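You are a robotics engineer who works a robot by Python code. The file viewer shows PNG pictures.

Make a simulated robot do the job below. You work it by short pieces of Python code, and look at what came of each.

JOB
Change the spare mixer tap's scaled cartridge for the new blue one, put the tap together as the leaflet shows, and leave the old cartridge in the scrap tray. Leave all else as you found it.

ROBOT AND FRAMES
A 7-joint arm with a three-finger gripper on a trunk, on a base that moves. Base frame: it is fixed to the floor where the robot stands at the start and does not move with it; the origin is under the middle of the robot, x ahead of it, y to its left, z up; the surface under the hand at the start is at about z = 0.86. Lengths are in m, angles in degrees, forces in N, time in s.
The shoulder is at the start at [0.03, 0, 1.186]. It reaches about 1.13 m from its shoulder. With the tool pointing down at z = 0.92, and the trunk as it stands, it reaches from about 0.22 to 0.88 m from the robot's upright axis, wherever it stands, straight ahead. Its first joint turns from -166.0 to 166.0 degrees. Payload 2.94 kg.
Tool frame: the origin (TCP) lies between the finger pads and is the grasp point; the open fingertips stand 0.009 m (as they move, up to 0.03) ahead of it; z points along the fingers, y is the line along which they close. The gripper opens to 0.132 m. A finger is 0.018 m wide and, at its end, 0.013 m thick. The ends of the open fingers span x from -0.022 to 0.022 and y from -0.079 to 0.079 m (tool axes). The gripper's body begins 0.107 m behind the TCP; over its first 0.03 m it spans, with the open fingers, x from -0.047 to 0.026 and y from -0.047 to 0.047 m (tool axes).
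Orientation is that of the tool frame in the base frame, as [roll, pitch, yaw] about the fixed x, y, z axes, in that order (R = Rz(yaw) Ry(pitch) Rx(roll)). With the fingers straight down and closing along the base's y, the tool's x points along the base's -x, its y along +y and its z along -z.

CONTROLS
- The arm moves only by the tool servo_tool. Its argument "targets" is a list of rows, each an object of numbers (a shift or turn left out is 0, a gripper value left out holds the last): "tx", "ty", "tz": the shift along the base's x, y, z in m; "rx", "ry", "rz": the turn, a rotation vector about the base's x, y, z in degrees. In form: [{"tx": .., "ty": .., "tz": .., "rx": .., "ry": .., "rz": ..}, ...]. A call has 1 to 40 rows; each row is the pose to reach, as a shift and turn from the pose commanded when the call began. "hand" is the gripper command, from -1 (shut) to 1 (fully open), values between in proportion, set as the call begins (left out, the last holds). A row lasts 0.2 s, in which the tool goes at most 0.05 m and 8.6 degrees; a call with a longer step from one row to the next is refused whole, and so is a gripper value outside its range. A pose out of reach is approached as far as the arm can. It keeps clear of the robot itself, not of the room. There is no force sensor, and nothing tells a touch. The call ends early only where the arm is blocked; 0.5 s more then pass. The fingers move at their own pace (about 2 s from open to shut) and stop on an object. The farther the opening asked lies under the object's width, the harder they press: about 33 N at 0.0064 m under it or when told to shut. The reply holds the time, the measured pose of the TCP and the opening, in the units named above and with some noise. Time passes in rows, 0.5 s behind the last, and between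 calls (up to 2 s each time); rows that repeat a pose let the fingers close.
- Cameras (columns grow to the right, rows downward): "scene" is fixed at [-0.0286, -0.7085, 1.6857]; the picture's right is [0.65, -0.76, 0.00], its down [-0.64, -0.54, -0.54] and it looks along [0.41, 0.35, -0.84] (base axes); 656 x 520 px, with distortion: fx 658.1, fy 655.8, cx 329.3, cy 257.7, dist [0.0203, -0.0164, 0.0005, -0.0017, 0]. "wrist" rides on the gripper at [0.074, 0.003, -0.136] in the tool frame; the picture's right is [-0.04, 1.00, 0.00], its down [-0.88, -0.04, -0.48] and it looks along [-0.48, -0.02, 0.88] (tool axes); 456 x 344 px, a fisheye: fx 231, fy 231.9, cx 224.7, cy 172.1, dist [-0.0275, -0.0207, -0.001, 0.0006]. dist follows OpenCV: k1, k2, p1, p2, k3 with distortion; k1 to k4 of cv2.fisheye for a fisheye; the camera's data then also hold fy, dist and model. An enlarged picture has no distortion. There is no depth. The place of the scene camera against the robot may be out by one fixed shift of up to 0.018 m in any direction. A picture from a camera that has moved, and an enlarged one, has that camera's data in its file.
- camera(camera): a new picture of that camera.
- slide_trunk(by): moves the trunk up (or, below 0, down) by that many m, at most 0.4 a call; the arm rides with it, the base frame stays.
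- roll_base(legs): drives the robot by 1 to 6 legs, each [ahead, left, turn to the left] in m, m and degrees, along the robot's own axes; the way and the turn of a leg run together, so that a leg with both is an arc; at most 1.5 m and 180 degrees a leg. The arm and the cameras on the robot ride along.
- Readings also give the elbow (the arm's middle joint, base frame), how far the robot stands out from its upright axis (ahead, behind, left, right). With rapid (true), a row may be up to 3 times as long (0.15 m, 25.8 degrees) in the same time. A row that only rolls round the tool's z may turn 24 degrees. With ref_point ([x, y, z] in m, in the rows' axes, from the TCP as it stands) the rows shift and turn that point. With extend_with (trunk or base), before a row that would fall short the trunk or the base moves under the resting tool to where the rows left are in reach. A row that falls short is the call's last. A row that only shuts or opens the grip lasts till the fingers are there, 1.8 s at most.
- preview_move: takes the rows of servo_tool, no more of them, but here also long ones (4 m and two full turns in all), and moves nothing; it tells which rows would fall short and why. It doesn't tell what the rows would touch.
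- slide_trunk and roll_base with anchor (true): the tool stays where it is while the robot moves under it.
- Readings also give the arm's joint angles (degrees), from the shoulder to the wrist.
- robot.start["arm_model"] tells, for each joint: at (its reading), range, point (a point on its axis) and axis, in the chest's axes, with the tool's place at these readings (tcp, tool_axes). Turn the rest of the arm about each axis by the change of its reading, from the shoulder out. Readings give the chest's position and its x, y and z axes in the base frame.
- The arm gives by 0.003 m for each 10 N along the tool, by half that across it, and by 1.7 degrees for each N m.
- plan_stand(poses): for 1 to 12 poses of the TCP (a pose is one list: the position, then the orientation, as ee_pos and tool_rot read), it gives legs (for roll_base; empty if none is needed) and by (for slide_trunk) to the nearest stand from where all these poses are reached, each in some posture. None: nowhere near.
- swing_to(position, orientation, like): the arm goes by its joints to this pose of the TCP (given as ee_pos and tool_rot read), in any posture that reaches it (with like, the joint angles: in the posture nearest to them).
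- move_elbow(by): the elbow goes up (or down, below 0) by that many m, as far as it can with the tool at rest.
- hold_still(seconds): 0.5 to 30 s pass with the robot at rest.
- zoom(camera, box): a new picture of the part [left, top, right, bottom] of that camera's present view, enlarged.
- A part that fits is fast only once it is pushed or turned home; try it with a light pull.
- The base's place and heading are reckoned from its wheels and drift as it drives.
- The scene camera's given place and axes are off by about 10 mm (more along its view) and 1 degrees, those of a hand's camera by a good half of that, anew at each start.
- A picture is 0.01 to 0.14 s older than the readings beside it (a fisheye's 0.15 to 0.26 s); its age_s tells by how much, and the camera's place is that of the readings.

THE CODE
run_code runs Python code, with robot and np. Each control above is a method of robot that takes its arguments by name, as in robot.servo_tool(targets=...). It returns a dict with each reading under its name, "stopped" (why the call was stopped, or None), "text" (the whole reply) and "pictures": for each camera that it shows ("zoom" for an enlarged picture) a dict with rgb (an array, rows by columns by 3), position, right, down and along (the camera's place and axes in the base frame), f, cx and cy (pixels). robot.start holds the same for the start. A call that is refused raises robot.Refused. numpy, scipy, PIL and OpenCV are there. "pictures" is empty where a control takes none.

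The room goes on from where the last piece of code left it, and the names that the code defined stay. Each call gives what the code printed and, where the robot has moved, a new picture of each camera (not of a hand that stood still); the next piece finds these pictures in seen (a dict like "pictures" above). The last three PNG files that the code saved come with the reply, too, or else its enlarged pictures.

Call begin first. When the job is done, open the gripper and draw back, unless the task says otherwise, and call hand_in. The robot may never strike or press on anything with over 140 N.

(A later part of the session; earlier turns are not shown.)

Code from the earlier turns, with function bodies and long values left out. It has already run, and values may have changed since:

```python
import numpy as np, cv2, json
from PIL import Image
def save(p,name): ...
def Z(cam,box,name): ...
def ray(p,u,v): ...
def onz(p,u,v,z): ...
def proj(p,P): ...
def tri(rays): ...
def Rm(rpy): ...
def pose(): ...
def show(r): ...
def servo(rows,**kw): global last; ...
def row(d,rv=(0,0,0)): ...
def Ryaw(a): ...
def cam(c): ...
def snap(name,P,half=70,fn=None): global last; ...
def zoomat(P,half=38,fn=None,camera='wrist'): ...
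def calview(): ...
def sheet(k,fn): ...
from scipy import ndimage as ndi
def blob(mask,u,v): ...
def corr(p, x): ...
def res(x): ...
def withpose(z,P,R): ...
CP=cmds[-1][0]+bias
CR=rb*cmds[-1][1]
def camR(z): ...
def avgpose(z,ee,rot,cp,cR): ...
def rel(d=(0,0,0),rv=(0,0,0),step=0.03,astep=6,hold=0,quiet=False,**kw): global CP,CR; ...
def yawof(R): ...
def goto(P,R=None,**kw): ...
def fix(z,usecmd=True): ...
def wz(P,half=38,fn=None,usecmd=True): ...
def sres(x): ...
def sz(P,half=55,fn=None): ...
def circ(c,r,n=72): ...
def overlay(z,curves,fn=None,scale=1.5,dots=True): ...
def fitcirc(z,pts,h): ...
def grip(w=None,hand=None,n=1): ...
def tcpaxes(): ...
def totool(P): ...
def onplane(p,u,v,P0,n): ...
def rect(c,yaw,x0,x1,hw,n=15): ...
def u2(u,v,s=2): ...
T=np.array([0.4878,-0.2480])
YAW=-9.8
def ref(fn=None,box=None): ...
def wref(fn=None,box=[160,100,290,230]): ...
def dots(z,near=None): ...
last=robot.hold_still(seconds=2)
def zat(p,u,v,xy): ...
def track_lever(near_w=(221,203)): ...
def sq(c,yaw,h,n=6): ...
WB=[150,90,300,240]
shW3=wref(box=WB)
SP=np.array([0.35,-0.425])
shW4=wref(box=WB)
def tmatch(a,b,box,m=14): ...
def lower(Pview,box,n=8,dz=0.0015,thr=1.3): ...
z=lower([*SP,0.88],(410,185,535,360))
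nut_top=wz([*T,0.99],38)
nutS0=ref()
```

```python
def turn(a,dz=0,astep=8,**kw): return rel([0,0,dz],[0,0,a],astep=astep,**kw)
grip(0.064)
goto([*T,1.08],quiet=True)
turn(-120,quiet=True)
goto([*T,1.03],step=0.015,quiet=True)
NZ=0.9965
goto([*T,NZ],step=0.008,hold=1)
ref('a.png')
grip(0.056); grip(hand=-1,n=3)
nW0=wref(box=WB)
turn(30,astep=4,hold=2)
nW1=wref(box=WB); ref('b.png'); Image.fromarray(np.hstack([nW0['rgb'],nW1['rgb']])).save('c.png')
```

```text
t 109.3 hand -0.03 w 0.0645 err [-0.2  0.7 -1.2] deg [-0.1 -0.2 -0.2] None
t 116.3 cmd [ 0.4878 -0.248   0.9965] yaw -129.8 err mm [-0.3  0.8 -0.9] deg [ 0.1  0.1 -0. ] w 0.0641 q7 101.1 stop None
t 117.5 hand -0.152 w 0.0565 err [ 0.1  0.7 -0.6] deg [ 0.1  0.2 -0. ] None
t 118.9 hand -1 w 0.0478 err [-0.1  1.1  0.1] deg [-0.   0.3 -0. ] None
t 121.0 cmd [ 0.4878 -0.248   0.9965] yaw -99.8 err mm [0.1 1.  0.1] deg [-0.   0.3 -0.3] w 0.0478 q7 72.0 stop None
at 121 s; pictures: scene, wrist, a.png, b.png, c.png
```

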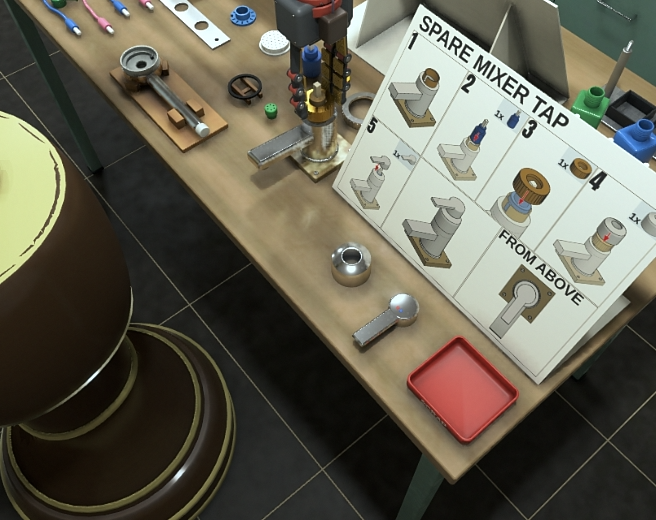

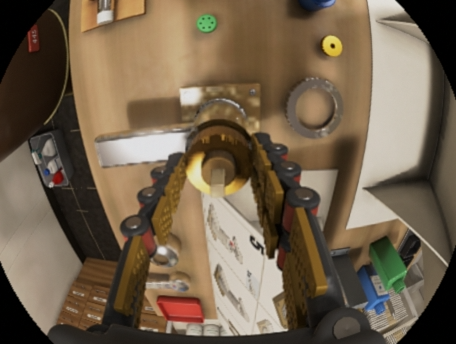

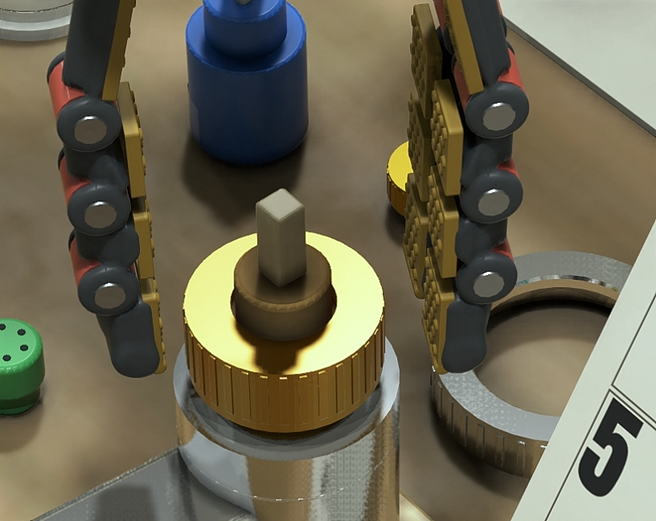

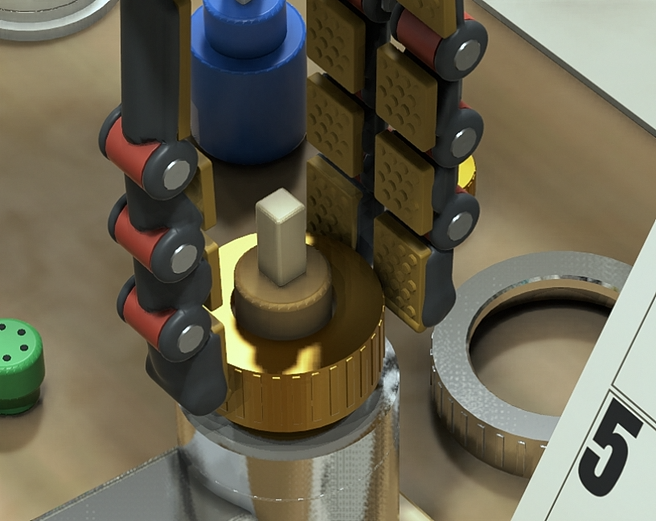

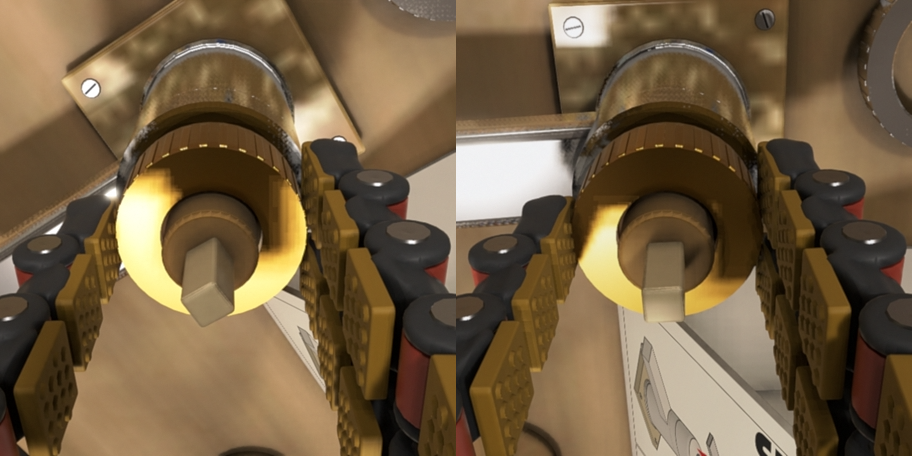

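```python
turn(150,dz=0.001,astep=6,hold=2)
nW2=wref(box=WB); s_=ref('b.png'); Image.fromarray(np.hstack([nW1['rgb'],nW2['rgb']])).save('c.png')
grip(0.064,n=2)
turn(-180,quiet=True,hold=1)
n1=ref()
overlay(n1,[circ([*T,0.985],.024),circ([*T,0.965],.024),circ([*T,0.9585],.028),circ([*T,0.994],.011)],'a.png',scale=1.5)
```

```text
t 126.5 cmd [ 0.4878 -0.248   0.9975] yaw 50.2 err mm [-1.4  1.8 -0.4] deg [-0.  -0.   0.1] w 0.0486 q7 -78.9 stop None
t 127.6 hand -0.03 w 0.0637 err [-0.3  0.7  0.1] deg [0.1 0.1 0.1] None
at 132 s; pictures: scene, wrist, b.png, c.png, a.png
```

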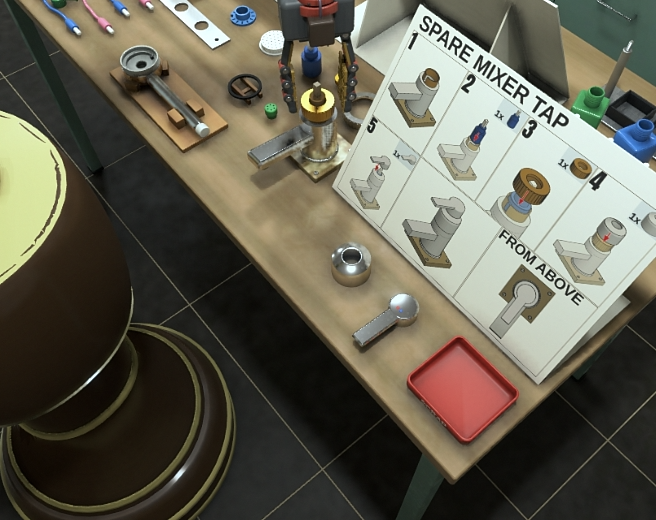

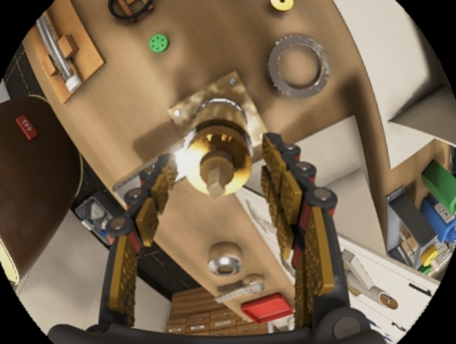

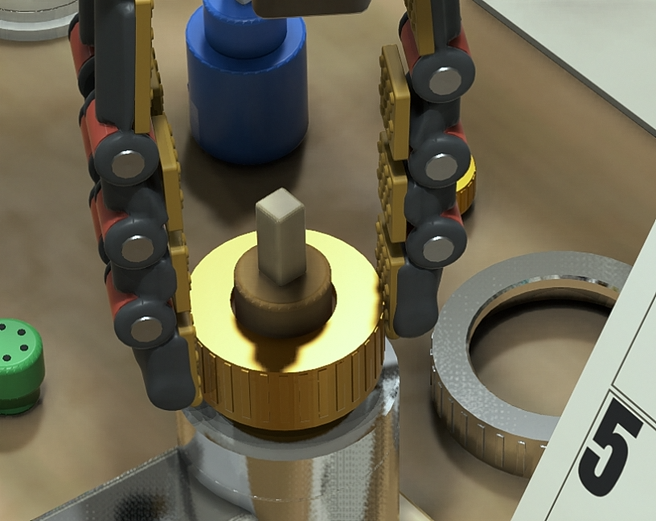

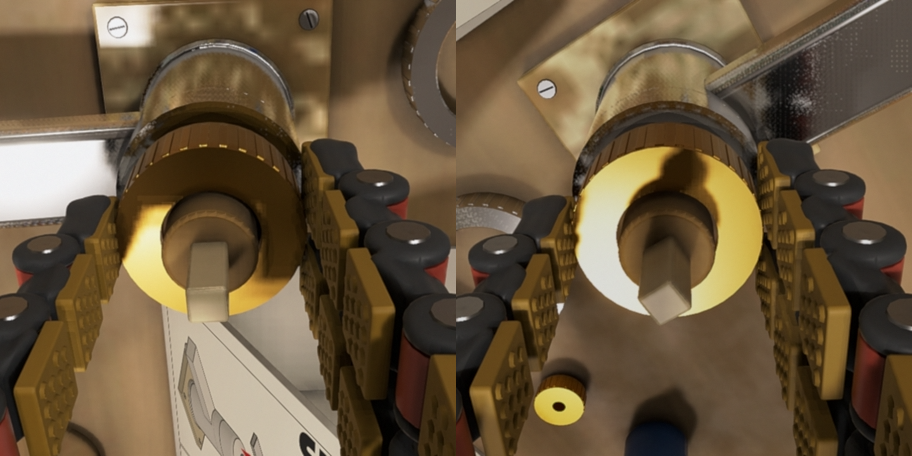

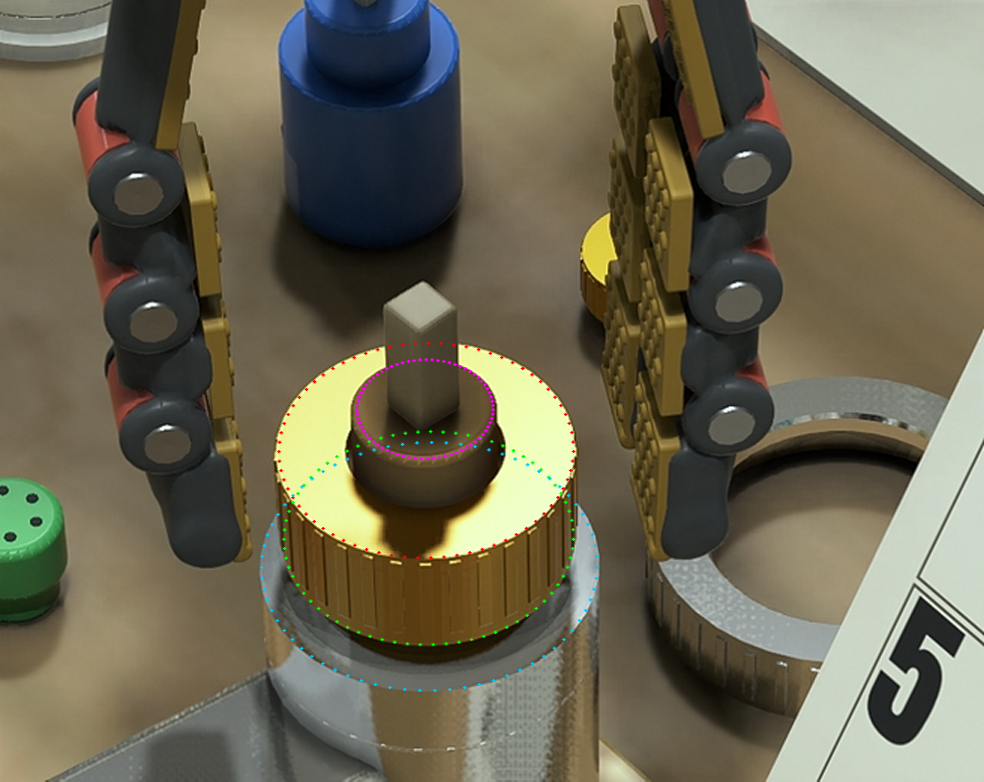

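```python
def nut_edges(z):
    im=z['rgb'].astype(float); band=im[:,300:325].mean(1); g=band[:,0]
    prof=ndi.gaussian_filter1d(g,1.0); dg=np.gradient(prof)
    return prof,dg
def nut_bottom(z,lo=385,hi=445):
    # lower rim of the nut, along the arc at its front
    best=[]
    im=ndi.gaussian_filter(z['rgb'][...,0].astype(float),0.8)
    hs=np.arange(0.961,0.982,0.0001)
    a=np.radians(np.linspace(-160,-115,30))
    for h in hs:
        P=np.stack([T[0]+0.0243*np.cos(a),T[1]+0.0243*np.sin(a),0*a+h],1); uv=proj(z,P)
        up=ndi.map_coordinates(im,[uv[:,1]-1.5,uv[:,0]],order=1); dn=ndi.map_coordinates(im,[uv[:,1]+1.5,uv[:,0]],order=1)
        best.append(np.mean(np.log(up+5)-np.log(dn+5)))
    i=int(np.argmax(best)); return round(hs[i],4),round(best[i],2)
print(nut_bottom(nutS0),nut_bottom(s_),nut_bottom(n1))
total=180
def unscrew_stroke():
    global total
    grip(hand=-1,n=4)
    turn(180,dz=0.0008,astep=7.5,hold=1); total+=180
    a=nut_bottom(ref())
    rel([0,0,0.002],hold=2); z=ref('a.png'); b=nut_bottom(z)
    print('TOTAL',total,'nut bottom',a,'pulled',b)
    return b[0]-a[0]>0.0009
for k in range(3):
    free=unscrew_stroke()
    if free: break
    rel([0,0,-0.002],quiet=True); grip(0.064,n=2); turn(-180,quiet=True,hold=1)
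```

```text
(np.float64(0.9643), np.float64(1.04)) (np.float64(0.965), np.float64(0.99)) (np.float64(0.965), np.float64(0.97))
t 134.2 hand -1 w 0.0481 err [-1.3  1.8 -0.5] deg [-0.   0.3 -0.3] None
t 139.4 cmd [ 0.4878 -0.248   0.9983] yaw 50.2 err mm [ 0.   2.1 -1.4] deg [ 0. -0. -0.] w 0.0481 q7 -78.9 stop None
t 140.0 cmd [ 0.4878 -0.248   1.0003] yaw 50.2 err mm [ 0.   2.  -3.4] deg [ 0.1 -0.1  0.1] w 0.0481 q7 -79.0 stop None
TOTAL 360 nut bottom (np.float64(0.9657), np.float64(0.86)) pulled (np.float64(0.9657), np.float64(0.85))
t 141.6 hand -0.03 w 0.0635 err [1.2 0.1 0.4] deg [0.1 0.  0.1] None
t 148.4 hand -1 w 0.0482 err [-1.5  0.4 -1.2] deg [0.3 0.1 0. ] None
t 153.8 cmd [ 0.4878 -0.248   0.9991] yaw 50.2 err mm [-0.1  2.5 -1. ] deg [ 0.3 -0.5  0.2] w 0.0482 q7 -79.8 stop None
t 154.4 cmd [ 0.4878 -0.248   1.0011] yaw 50.2 err mm [-0.1  2.5 -3. ] deg [ 0.3 -0.5  0.2] w 0.0482 q7 -79.8 stop None
TOTAL 540 nut bottom (np.float64(0.9665), np.float64(0.67)) pulled (np.float64(0.9665), np.float64(0.67))
t 156.0 hand -0.03 w 0.0635 err [-1.  -0.2  0.3] deg [ 0.2 -0.1 -0.1] None
t 162.7 hand -1 w 0.0478 err [-0.2  0.6 -0.2] deg [-0.2  0.4 -0.1] None
t 168.0 cmd [ 0.4878 -0.248   0.9999] yaw 50.2 err mm [ 1.3  2.3 -1.1] deg [ 0.  -0.1  0.2] w 0.0478 q7 -79.2 stop None
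t 168.6 cmd [ 0.4878 -0.248   1.0019] yaw 50.2 err mm [ 1.2  2.2 -3. ] deg [ 0.2 -0.2  0.2] w 0.0478 q7 -79.5 stop None
TOTAL 720 nut bottom (np.float64(0.9673), np.float64(0.54)) pulled (np.float64(0.9673), np.float64(0.53))
t 170.2 hand -0.03 w 0.0636 err [-0.6  0.2  0.3] deg [ 0.2 -0.2  0.2] None
at 175 s; pictures: scene, wrist, a.png
```

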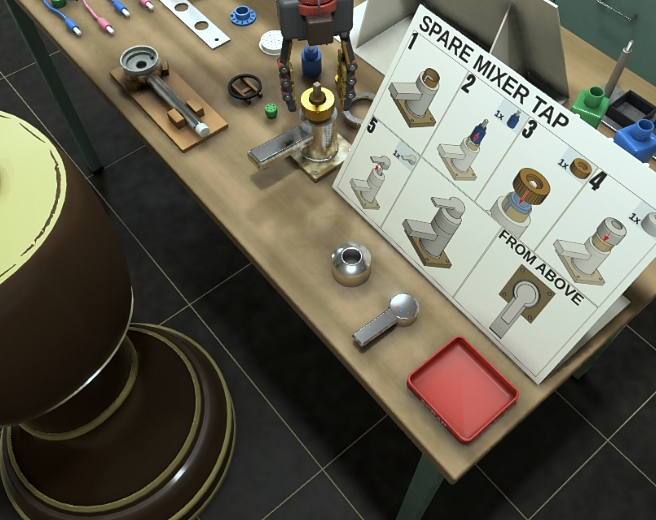

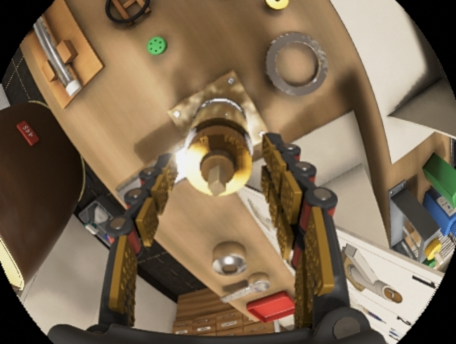

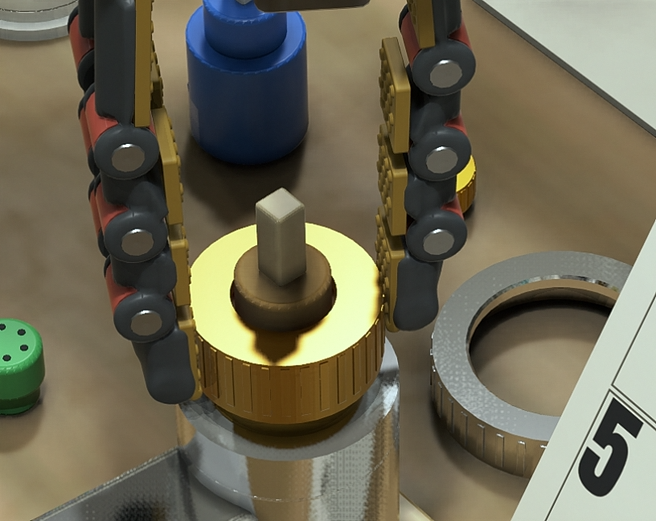

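```python
rel([0,0.0008,0],quiet=True)
for k in range(3):
    free=unscrew_stroke()
    if free: break
    rel([0,0,-0.002],quiet=True); grip(0.064,n=2); turn(-180,quiet=True,hold=1)
```

```text
t 177.3 hand -1 w 0.0483 err [-1.7  0.7  0.2] deg [-0.   0.1 -0. ] None
t 182.5 cmd [ 0.4878 -0.2472  1.0007] yaw 50.2 err mm [0.  1.2 0.4] deg [ 0.1 -0.2 -0.2] w 0.0483 q7 -78.8 stop None
t 183.1 cmd [ 0.4878 -0.2472  1.0027] yaw 50.2 err mm [ 0.   1.2 -1.6] deg [ 0.1 -0.2 -0.2] w 0.0483 q7 -78.7 stop None
TOTAL 900 nut bottom (np.float64(0.968), np.float64(0.44)) pulled (np.float64(0.968), np.float64(0.43))
t 184.7 hand -0.03 w 0.0636 err [ 1.2  0.8 -0.2] deg [ 0.1 -0.2 -0.2] None
t 191.5 hand -1 w 0.048 err [-0.6  0.3  0.3] deg [-0.   0.3 -0.1] None
t 196.7 cmd [ 0.4878 -0.2472  1.0015] yaw 50.2 err mm [-0.5  1.3  1.5] deg [-0.   0.1  0.2] w 0.048 q7 -78.7 stop None
t 197.3 cmd [ 0.4878 -0.2472  1.0035] yaw 50.2 err mm [ 0.4  0.8 -1.1] deg [-0.1  0.2 -0. ] w 0.048 q7 -78.6 stop None
TOTAL 1080 nut bottom (np.float64(0.9689), np.float64(0.36)) pulled (np.float64(0.9701), np.float64(0.29))
at 197 s; pictures: scene, wrist, a.png
```

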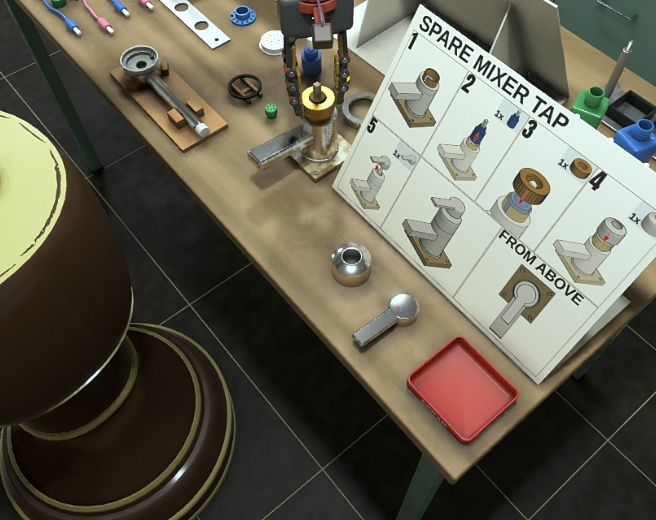

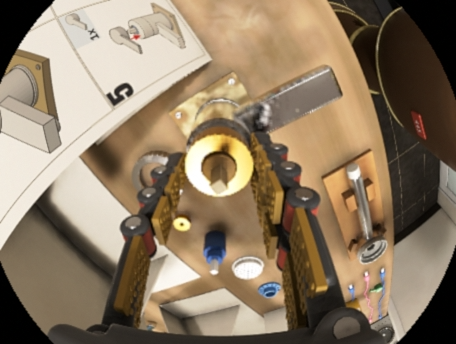

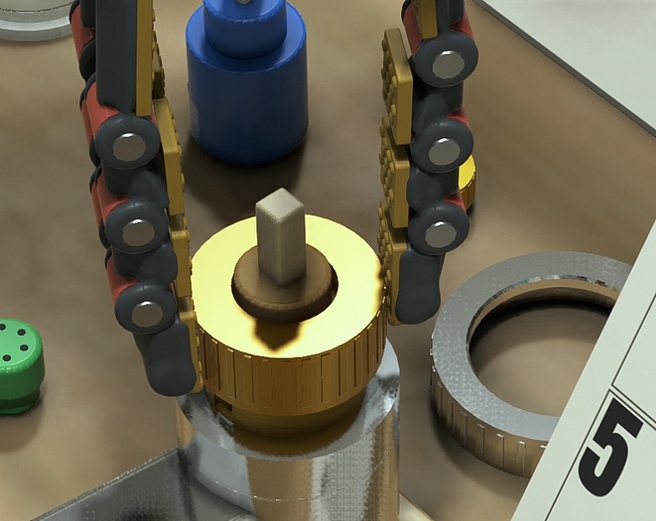

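```python
NUT_OFF=(CP.copy(),CR)
nW3=wref(box=WB)
rel([0,0,0.012],step=0.002,hold=1); ref('a.png')
rel([0,0,0.055],step=0.006,hold=1); ref('b.png')
nW4=wref(box=WB); Image.fromarray(np.hstack([nW3['rgb'],nW4['rgb']])).save('c.png')
```

```text
t 199.0 cmd [ 0.4878 -0.2472  1.0155] yaw 50.2 err mm [-0.8  1.   0. ] deg [-0.2  0.1 -0. ] w 0.048 q7 -78.6 stop None
t 201.5 cmd [ 0.4878 -0.2472  1.0705] yaw 50.2 err mm [ 0.  -0.5  0.2] deg [-0.2  0.1 -0. ] w 0.048 q7 -78.6 stop None
at 201 s; pictures: scene, wrist, a.png, b.png, c.png
```

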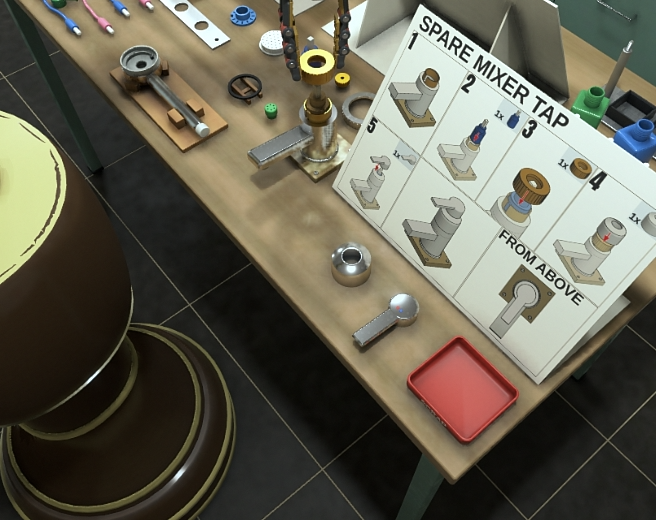

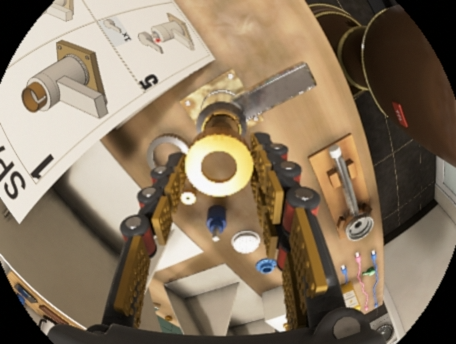

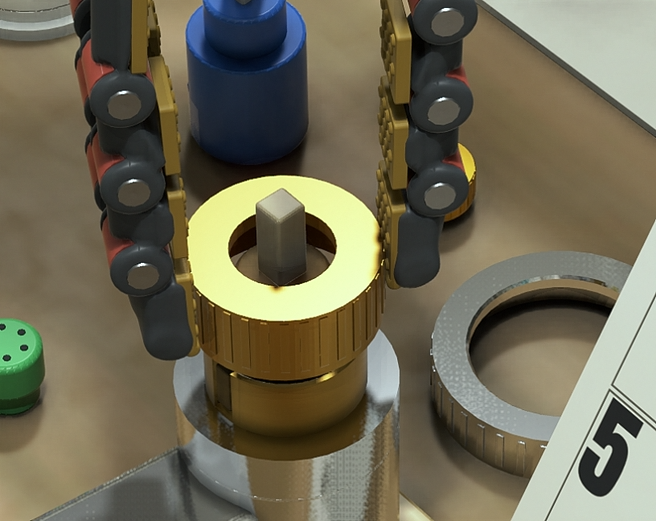

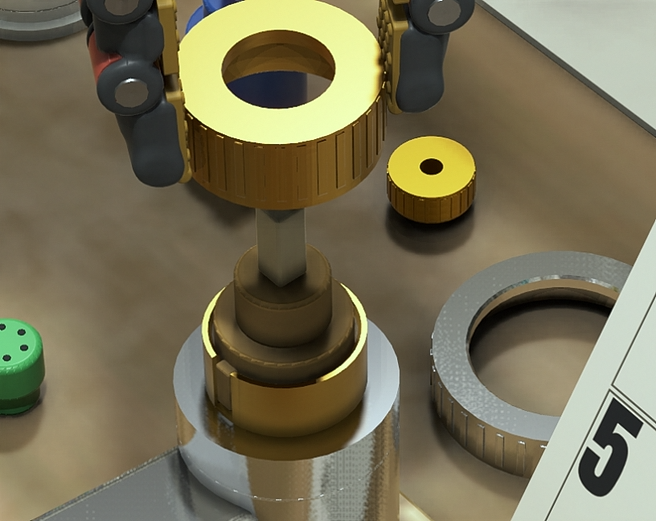

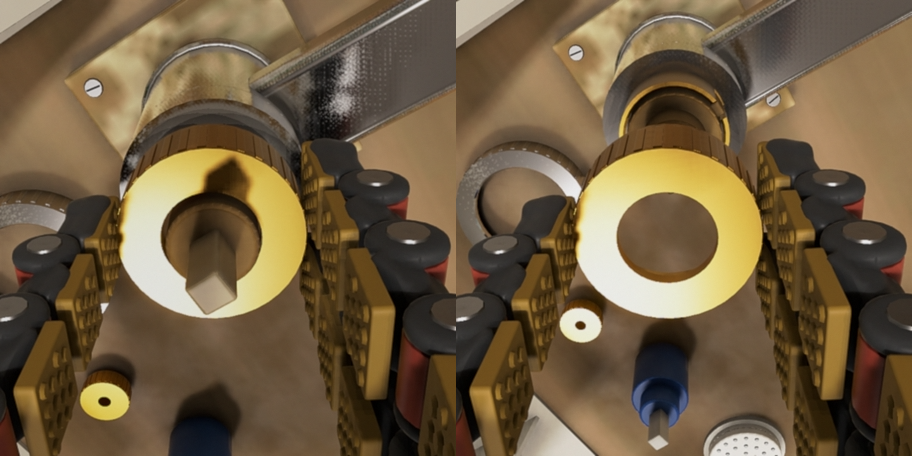

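```python
NP=np.array([0.355,-0.322])
goto([0.42,-0.27,1.075],Ryaw(YAW),step=0.02,quiet=True)
goto([*NP,1.03],step=0.02,quiet=True)
goto([*NP,0.904],step=0.012,hold=1)
nW5=wref(box=WB)
z=sz([*NP,0.88],55,'a.png')
```

```text
t 208.2 cmd [ 0.355 -0.322  0.904] yaw -9.8 err mm [0.5 0.5 0.3] deg [-0.1  0.  -0.1] w 0.048 q7 -35.2 stop None
at 208 s; pictures: scene, wrist, a.png
```

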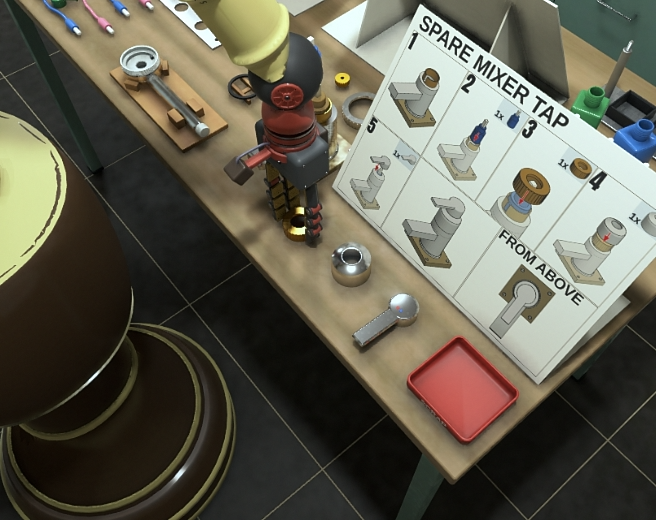

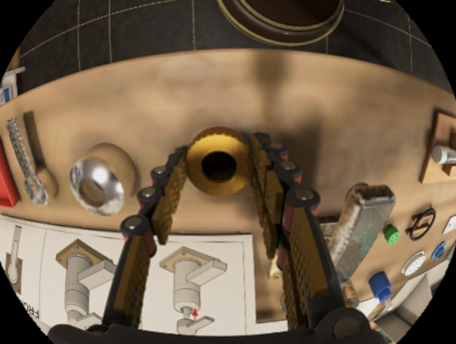

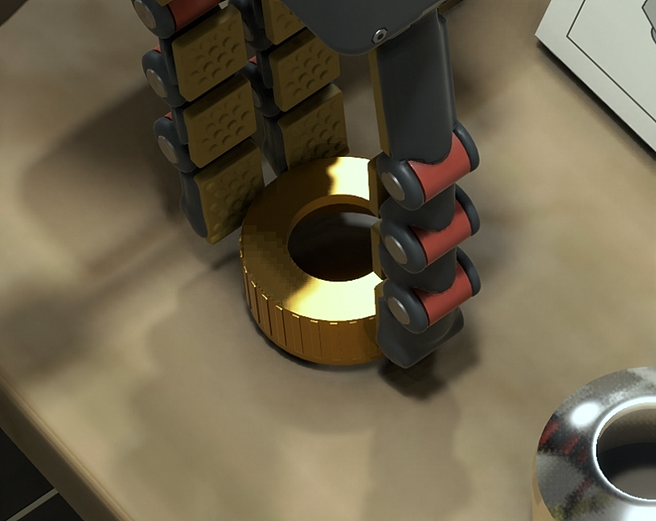

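```python
z=lower([*NP,0.88],(380,160,480,350))
NUT_T=CP.copy()
rel([0,0,0.001],quiet=True)
grip(0.053,n=2); grip(0.062,n=2)
nT_w=wref(box=WB)
rel([0,0,0.06],step=0.012,quiet=True)
goto([0.38,-0.31,1.07],quiet=True)
goto([0.44,-0.26,1.10],quiet=True)
goto([0.545,-0.257,1.09],hold=1)
old_top=wz([*T,0.98],38); oldS0=ref()
overlay(old_top,[circ([*T,0.9765],.020),circ([*T,0.98],.0165),sq([*T,1.016],YAW,0.0045)],'a.png',scale=2)
overlay(oldS0,[circ([*T,0.9765],.020),circ([*T,0.98],.0165),circ([*T,0.9585],.028),circ([*T,0.994],.011)],'b.png',scale=1.5)
```

```text
t 208.8 cmd [ 0.355  -0.322   0.9025] yaw -9.8 err mm [-1.  -0.4  0.4] deg [-0.1  0.   0. ] w 0.048 q7 -35.1 stop None
    moved px [2.2 3.3]
t 209.6 cmd [ 0.355 -0.322  0.901] yaw -9.8 err mm [-0.1  1.3 -0.8] deg [-0.1  0.   0. ] w 0.048 q7 -35.1 stop None
    moved px [1.1 2.1]
t 210.3 cmd [ 0.355  -0.322   0.8995] yaw -9.8 err mm [-0.7 -0.1  1.5] deg [-0.1  0.   0. ] w 0.048 q7 -35.1 stop None
    moved px [-1.   1.8]
t 211.0 cmd [ 0.355 -0.322  0.898] yaw -9.8 err mm [-0.9  1.4  0.9] deg [-0.1  0.   0. ] w 0.048 q7 -35.1 stop None
    moved px [0.8 1.3]
t 212.4 hand -0.197 w 0.0523 err [0.  1.5 0.4] deg [ 0.   0.1 -0.1] None
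t 213.3 hand -0.061 w 0.0615 err [0.3 1.3 0.7] deg [ 0.   0.1 -0.1] None
t 218.5 cmd [ 0.545 -0.257  1.09 ] yaw -9.8 err mm [-1.1  0.6 -0.6] deg [-0.   0.  -0.1] w 0.0615 q7 -16.8 stop None
at 219 s; pictures: scene, wrist, a.png, b.png
```

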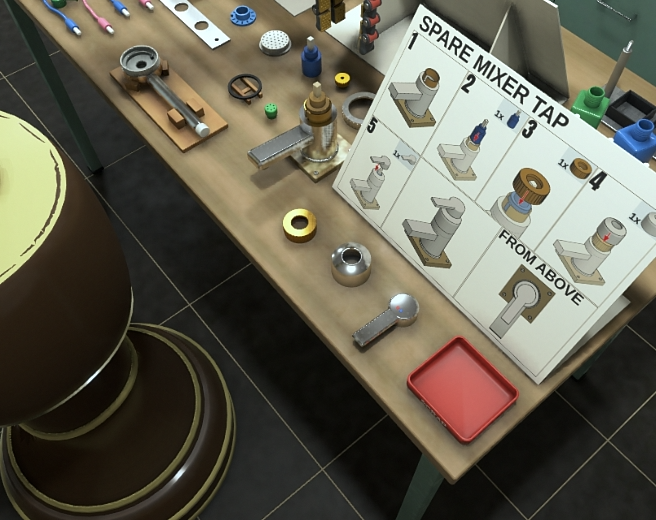

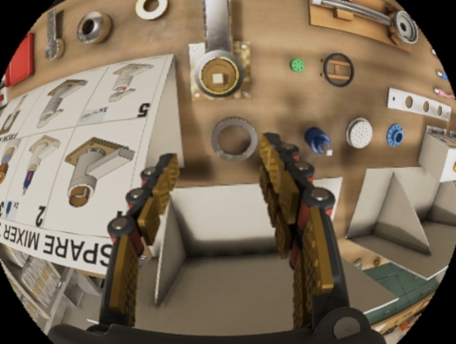

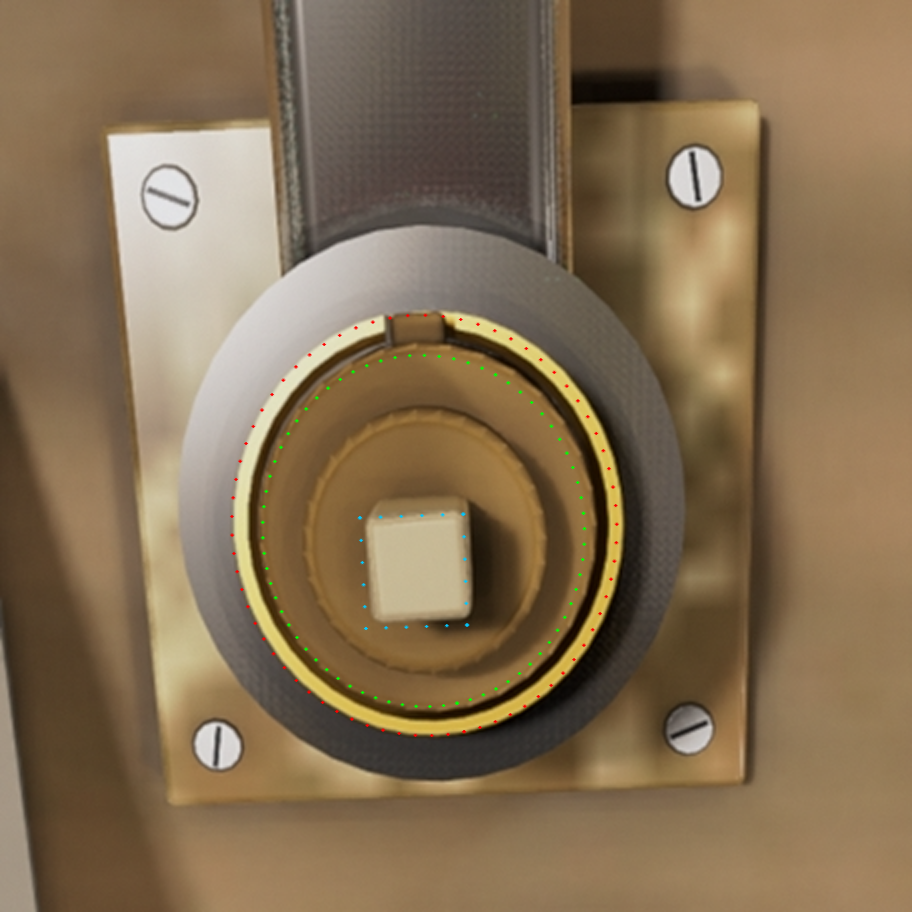

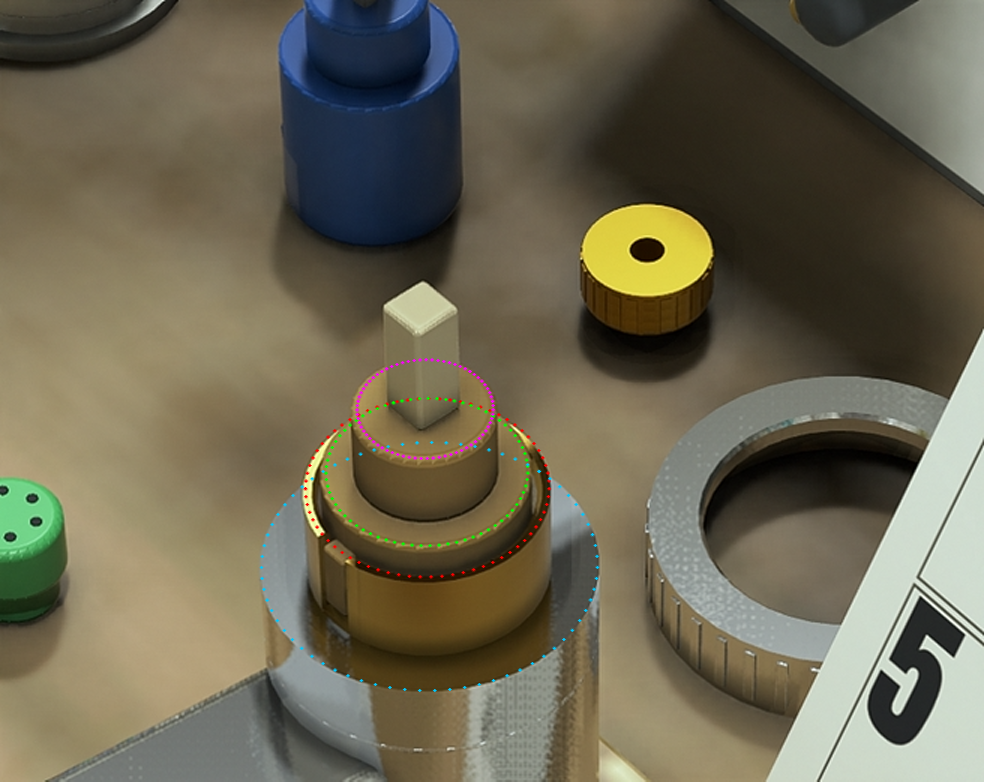

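```python
T=np.array([0.4877,-0.2475])
grip(0.042)
goto([*T,1.06],quiet=True)
goto([*T,1.011],step=0.008,hold=1)
ref('a.png')
grip(0.03); grip(hand=-1,n=3)
OLD0=(CP.copy(),CR); print(last['ee_pos'],last['tool_rot'])
CB=[180,115,260,195]
oW0=wref(box=WB); oC0=wref(box=CB); oS0=ref()
for i in range(3): rel([0,0,0.002],hold=2)
oW1=wref(box=WB); oC1=wref(box=CB); oS1=ref('b.png')
Image.fromarray(np.hstack([oC0['rgb'],oC1['rgb']])).save('c.png')
```

```text
t 219.5 hand -0.364 w 0.0416 err [-0.6  1.  -0.7] deg [ 0.   0.1 -0.1] None
t 222.7 cmd [ 0.4877 -0.2475  1.011 ] yaw -9.8 err mm [-0.4  1.   0.2] deg [ 0.1 -0.   0. ] w 0.0416 q7 -18.9 stop None
t 223.4 hand -0.545 w 0.0295 err [-0.3  0.5  1. ] deg [ 0.1 -0.  -0.1] None
t 225.0 hand -1 w 0.0232 err [0.2 0.6 1.2] deg [ 0.2  0.1 -0.1] None
[0.4879, -0.2469, 1.0122] [179.8, -0.1, 170.1]
t 225.7 cmd [ 0.4877 -0.2475  1.013 ] yaw -9.8 err mm [-0.7  0.3 -0.6] deg [ 0.3 -0.1  0. ] w 0.0232 q7 -19.2 stop None
t 226.4 cmd [ 0.4877 -0.2475  1.015 ] yaw -9.8 err mm [ 1.2  0.1 -1.3] deg [ 0.2  0.1 -0. ] w 0.0232 q7 -19.0 stop None
t 227.1 cmd [ 0.4877 -0.2475  1.017 ] yaw -9.8 err mm [-0.2 -0.5 -0.9] deg [ 0.2 -0.   0. ] w 0.0232 q7 -19.1 stop None
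at 227 s; pictures: scene, wrist, a.png, b.png, c.png
```

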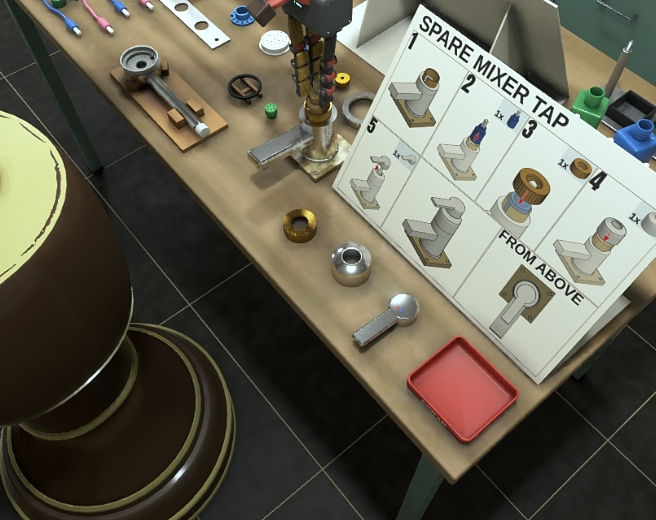

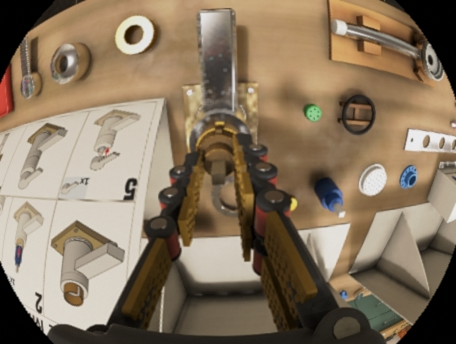

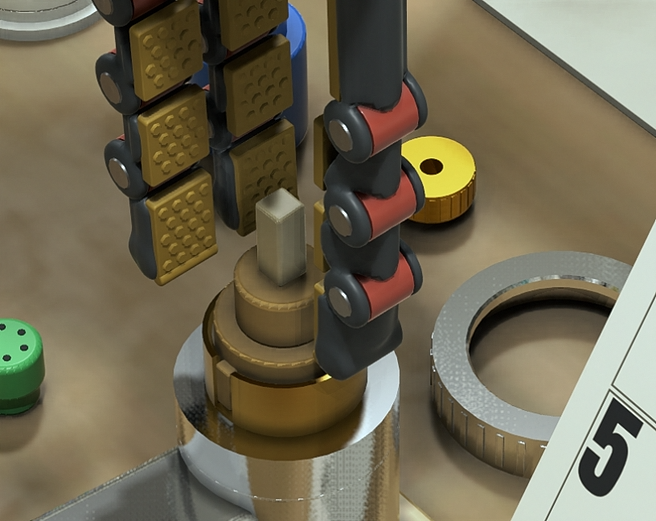

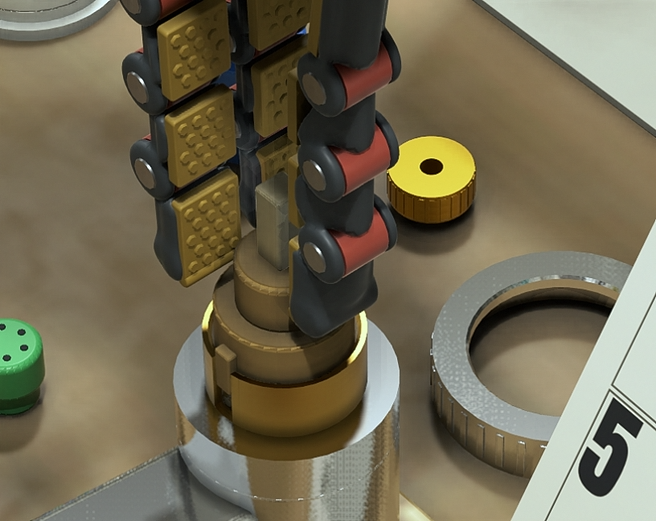

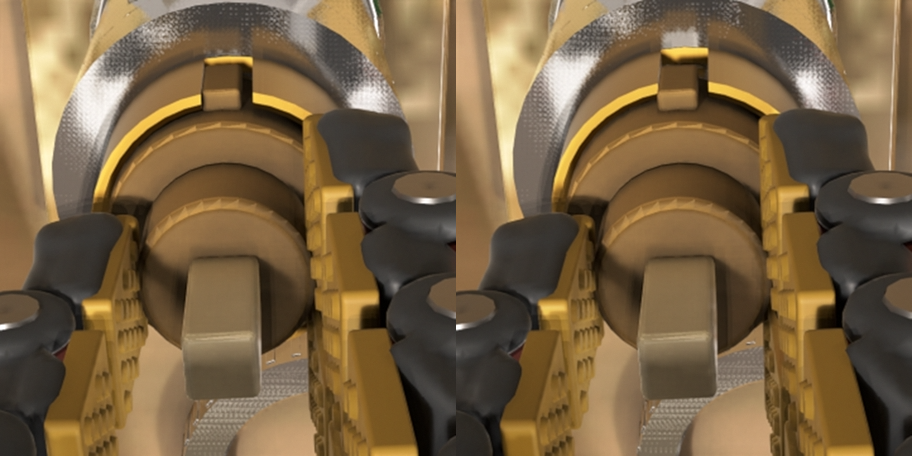

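```python
CB2=[180,85,260,165]
oldrefs={}
for zt in (1.026,1.036,1.046,1.052):
    goto([*T,zt],step=0.002,hold=2)
    oldrefs[zt]=(wref(box=CB),wref(box=CB2),ref())
Image.fromarray(np.hstack([oldrefs[k][1]['rgb'] for k in (1.026,1.046,1.052)])).save('a.png')
Image.fromarray(np.hstack([oldrefs[k][2]['rgb'][:,100:450] for k in (1.026,1.046,1.052)])).save('b.png')
goto([*T,1.085],step=0.008,hold=1)
oC2=wref('c.png',box=CB)
```

```text
t 228.6 cmd [ 0.4877 -0.2475  1.026 ] yaw -9.8 err mm [-1.   0.8  0. ] deg [ 0.2 -0.   0.1] w 0.0232 q7 -19.0 stop None
t 230.1 cmd [ 0.4877 -0.2475  1.036 ] yaw -9.8 err mm [-0.4 -0.9  0. ] deg [0.2 0.1 0.1] w 0.0232 q7 -18.9 stop None
t 231.6 cmd [ 0.4877 -0.2475  1.046 ] yaw -9.8 err mm [ 0.3 -0.2  0.3] deg [0.2 0.1 0.1] w 0.0232 q7 -18.9 stop None
t 232.7 cmd [ 0.4877 -0.2475  1.052 ] yaw -9.8 err mm [ 0.4  0.9 -0.6] deg [ 0.1  0.1 -0. ] w 0.0232 q7 -18.9 stop None
t 234.0 cmd [ 0.4877 -0.2475  1.085 ] yaw -9.8 err mm [ 0.5  1.2 -0.1] deg [ 0.1  0.1 -0. ] w 0.0232 q7 -18.9 stop None
at 234 s; pictures: scene, wrist, a.png, b.png, c.png
```

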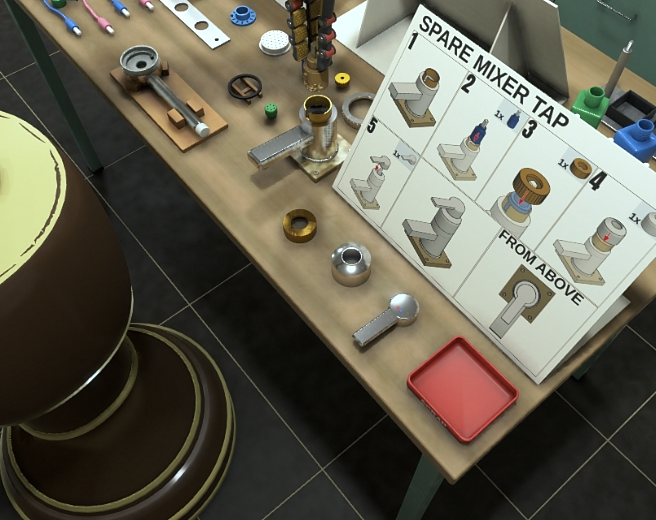

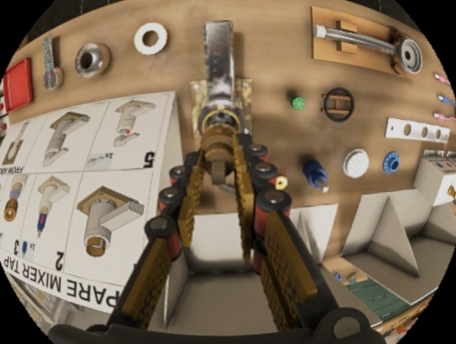

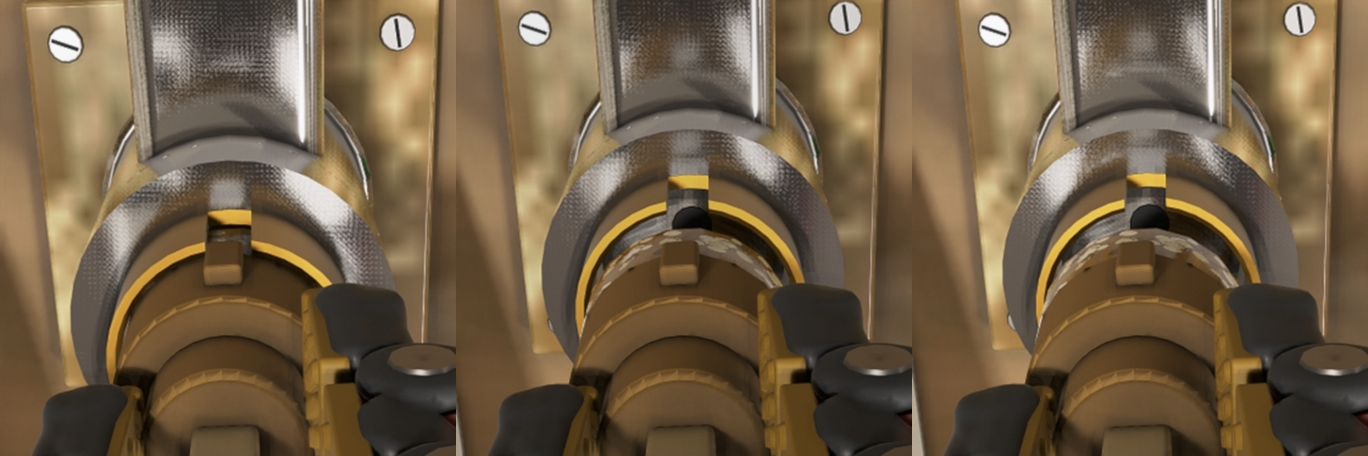

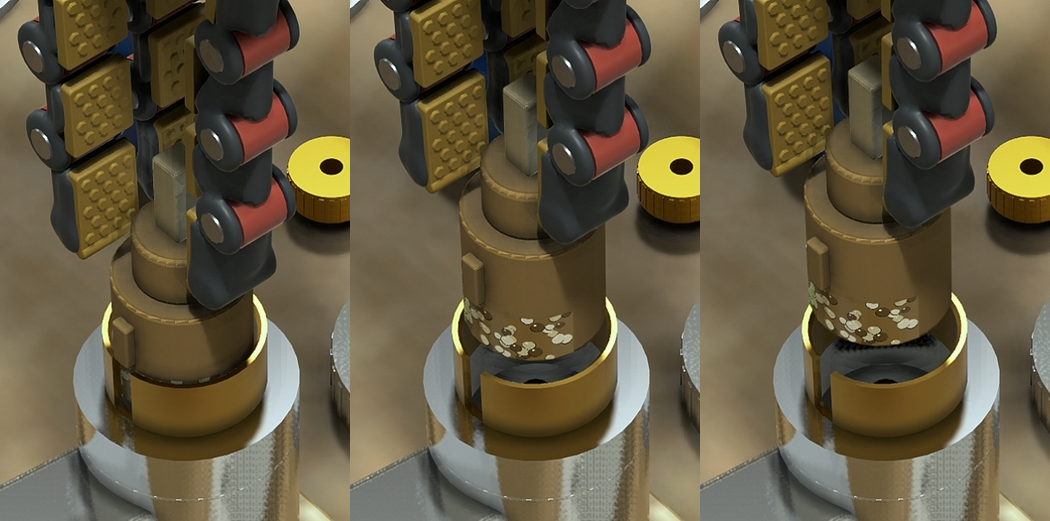

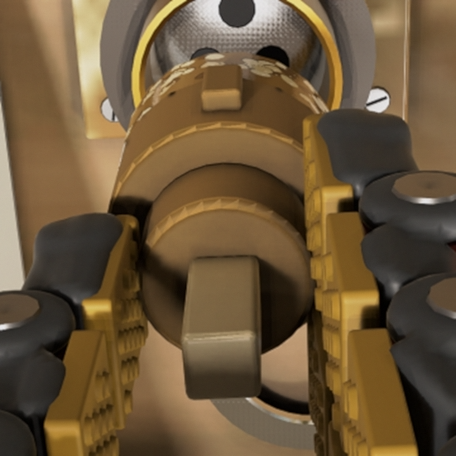

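```python
goto([0.38,-0.29,1.085],step=0.025,quiet=True)
emptyS=ref('a.png')
TP=np.array([0.305,-0.648])
goto([*TP,1.02],step=0.03,quiet=True)
goto([*TP,0.946],step=0.012,hold=1)
z=sz([*TP,0.90],60,'b.png')
```

```text
t 240.6 cmd [ 0.305 -0.648  0.946] yaw -9.8 err mm [-0.9  1.   0.1] deg [-0.  -0.2 -0.1] w 0.0232 q7 -57.5 stop None
at 241 s; pictures: scene, wrist, a.png, b.png
```

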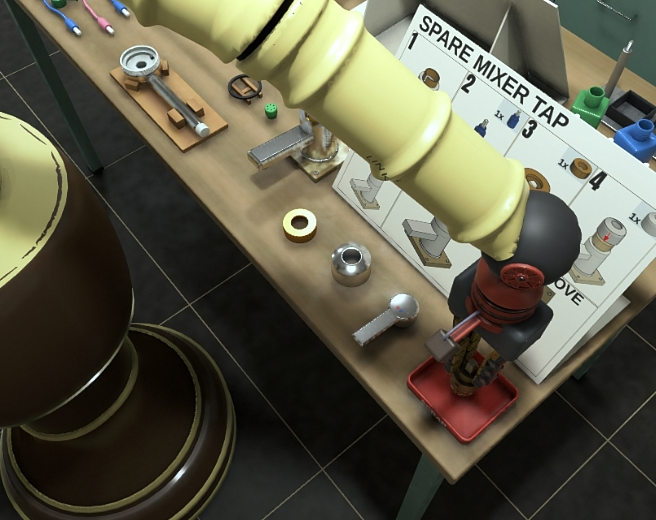

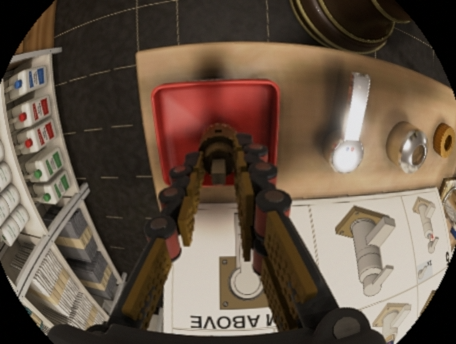

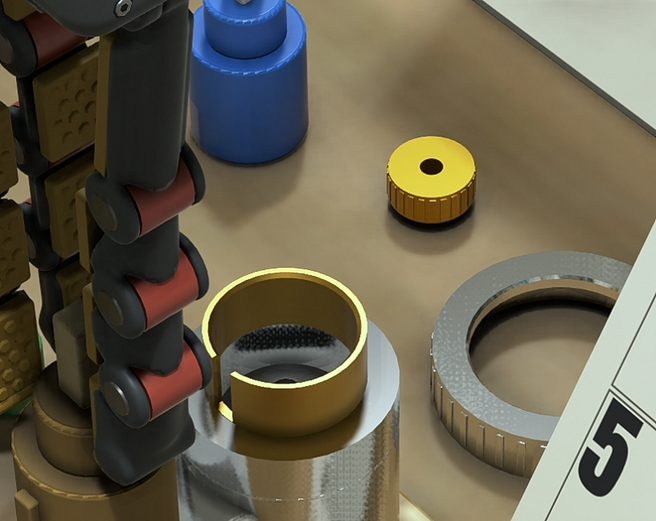

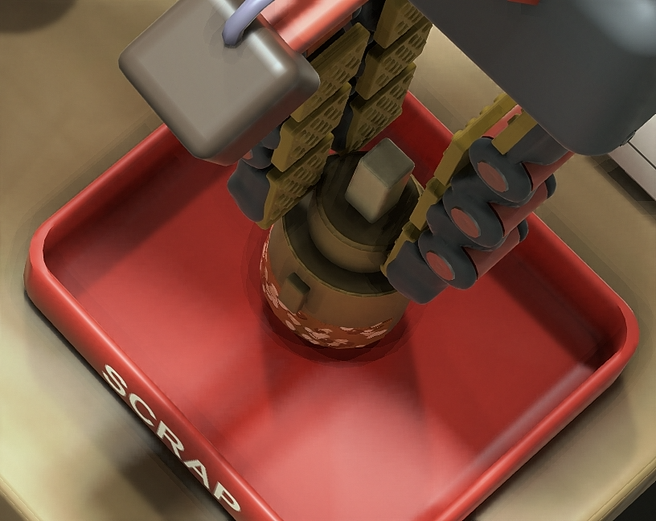

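```python
rel([0,0,-0.006],step=0.003,hold=1)
z0=sz([*TP,0.90],60)
for i in range(7):
    rel([0,0,-0.0015],hold=2); z1=sz([*TP,0.90],60); d=tmatch(z0['rgb'],z1['rgb'],(280,150,400,335)); print('   moved',np.round(d,1)); z0=z1
    if np.linalg.norm(d)<0.5 or last['ee_pos'][2]-CP[2]>0.002: break
save(z1,'a.png')
```

```text
t 241.4 cmd [ 0.305 -0.648  0.94 ] yaw -9.8 err mm [-0.4 -0.7  0.5] deg [-0.  -0.2 -0.1] w 0.0232 q7 -57.4 stop None
t 242.3 cmd [ 0.305  -0.648   0.9385] yaw -9.8 err mm [-0.5 -0.1 -0.6] deg [-0.  -0.2 -0.1] w 0.0232 q7 -57.4 stop None
   moved [-1.9  2.2]
t 243.0 cmd [ 0.305 -0.648  0.937] yaw -9.8 err mm [-1.3  0.8 -0.6] deg [-0.  -0.2 -0.1] w 0.0232 q7 -57.4 stop None
   moved [-0.6  2. ]
t 243.7 cmd [ 0.305  -0.648   0.9355] yaw -9.8 err mm [-1.3  0.7  0.5] deg [-0.1 -0.2 -0.1] w 0.0232 q7 -57.4 stop None
   moved [-1.9  0.9]
t 244.4 cmd [ 0.305 -0.648  0.934] yaw -9.8 err mm [-1.1  0.4  1.9] deg [-0.   0.  -0.1] w 0.0232 q7 -57.3 stop None
   moved [0.7 0.2]
t 245.1 cmd [ 0.305  -0.648   0.9325] yaw -9.8 err mm [-0.1  0.3  3.6] deg [-0.1 -0.1 -0.1] w 0.0232 q7 -57.3 stop None
   moved [0.1 0.2]
at 245 s; pictures: scene, wrist, a.png
```

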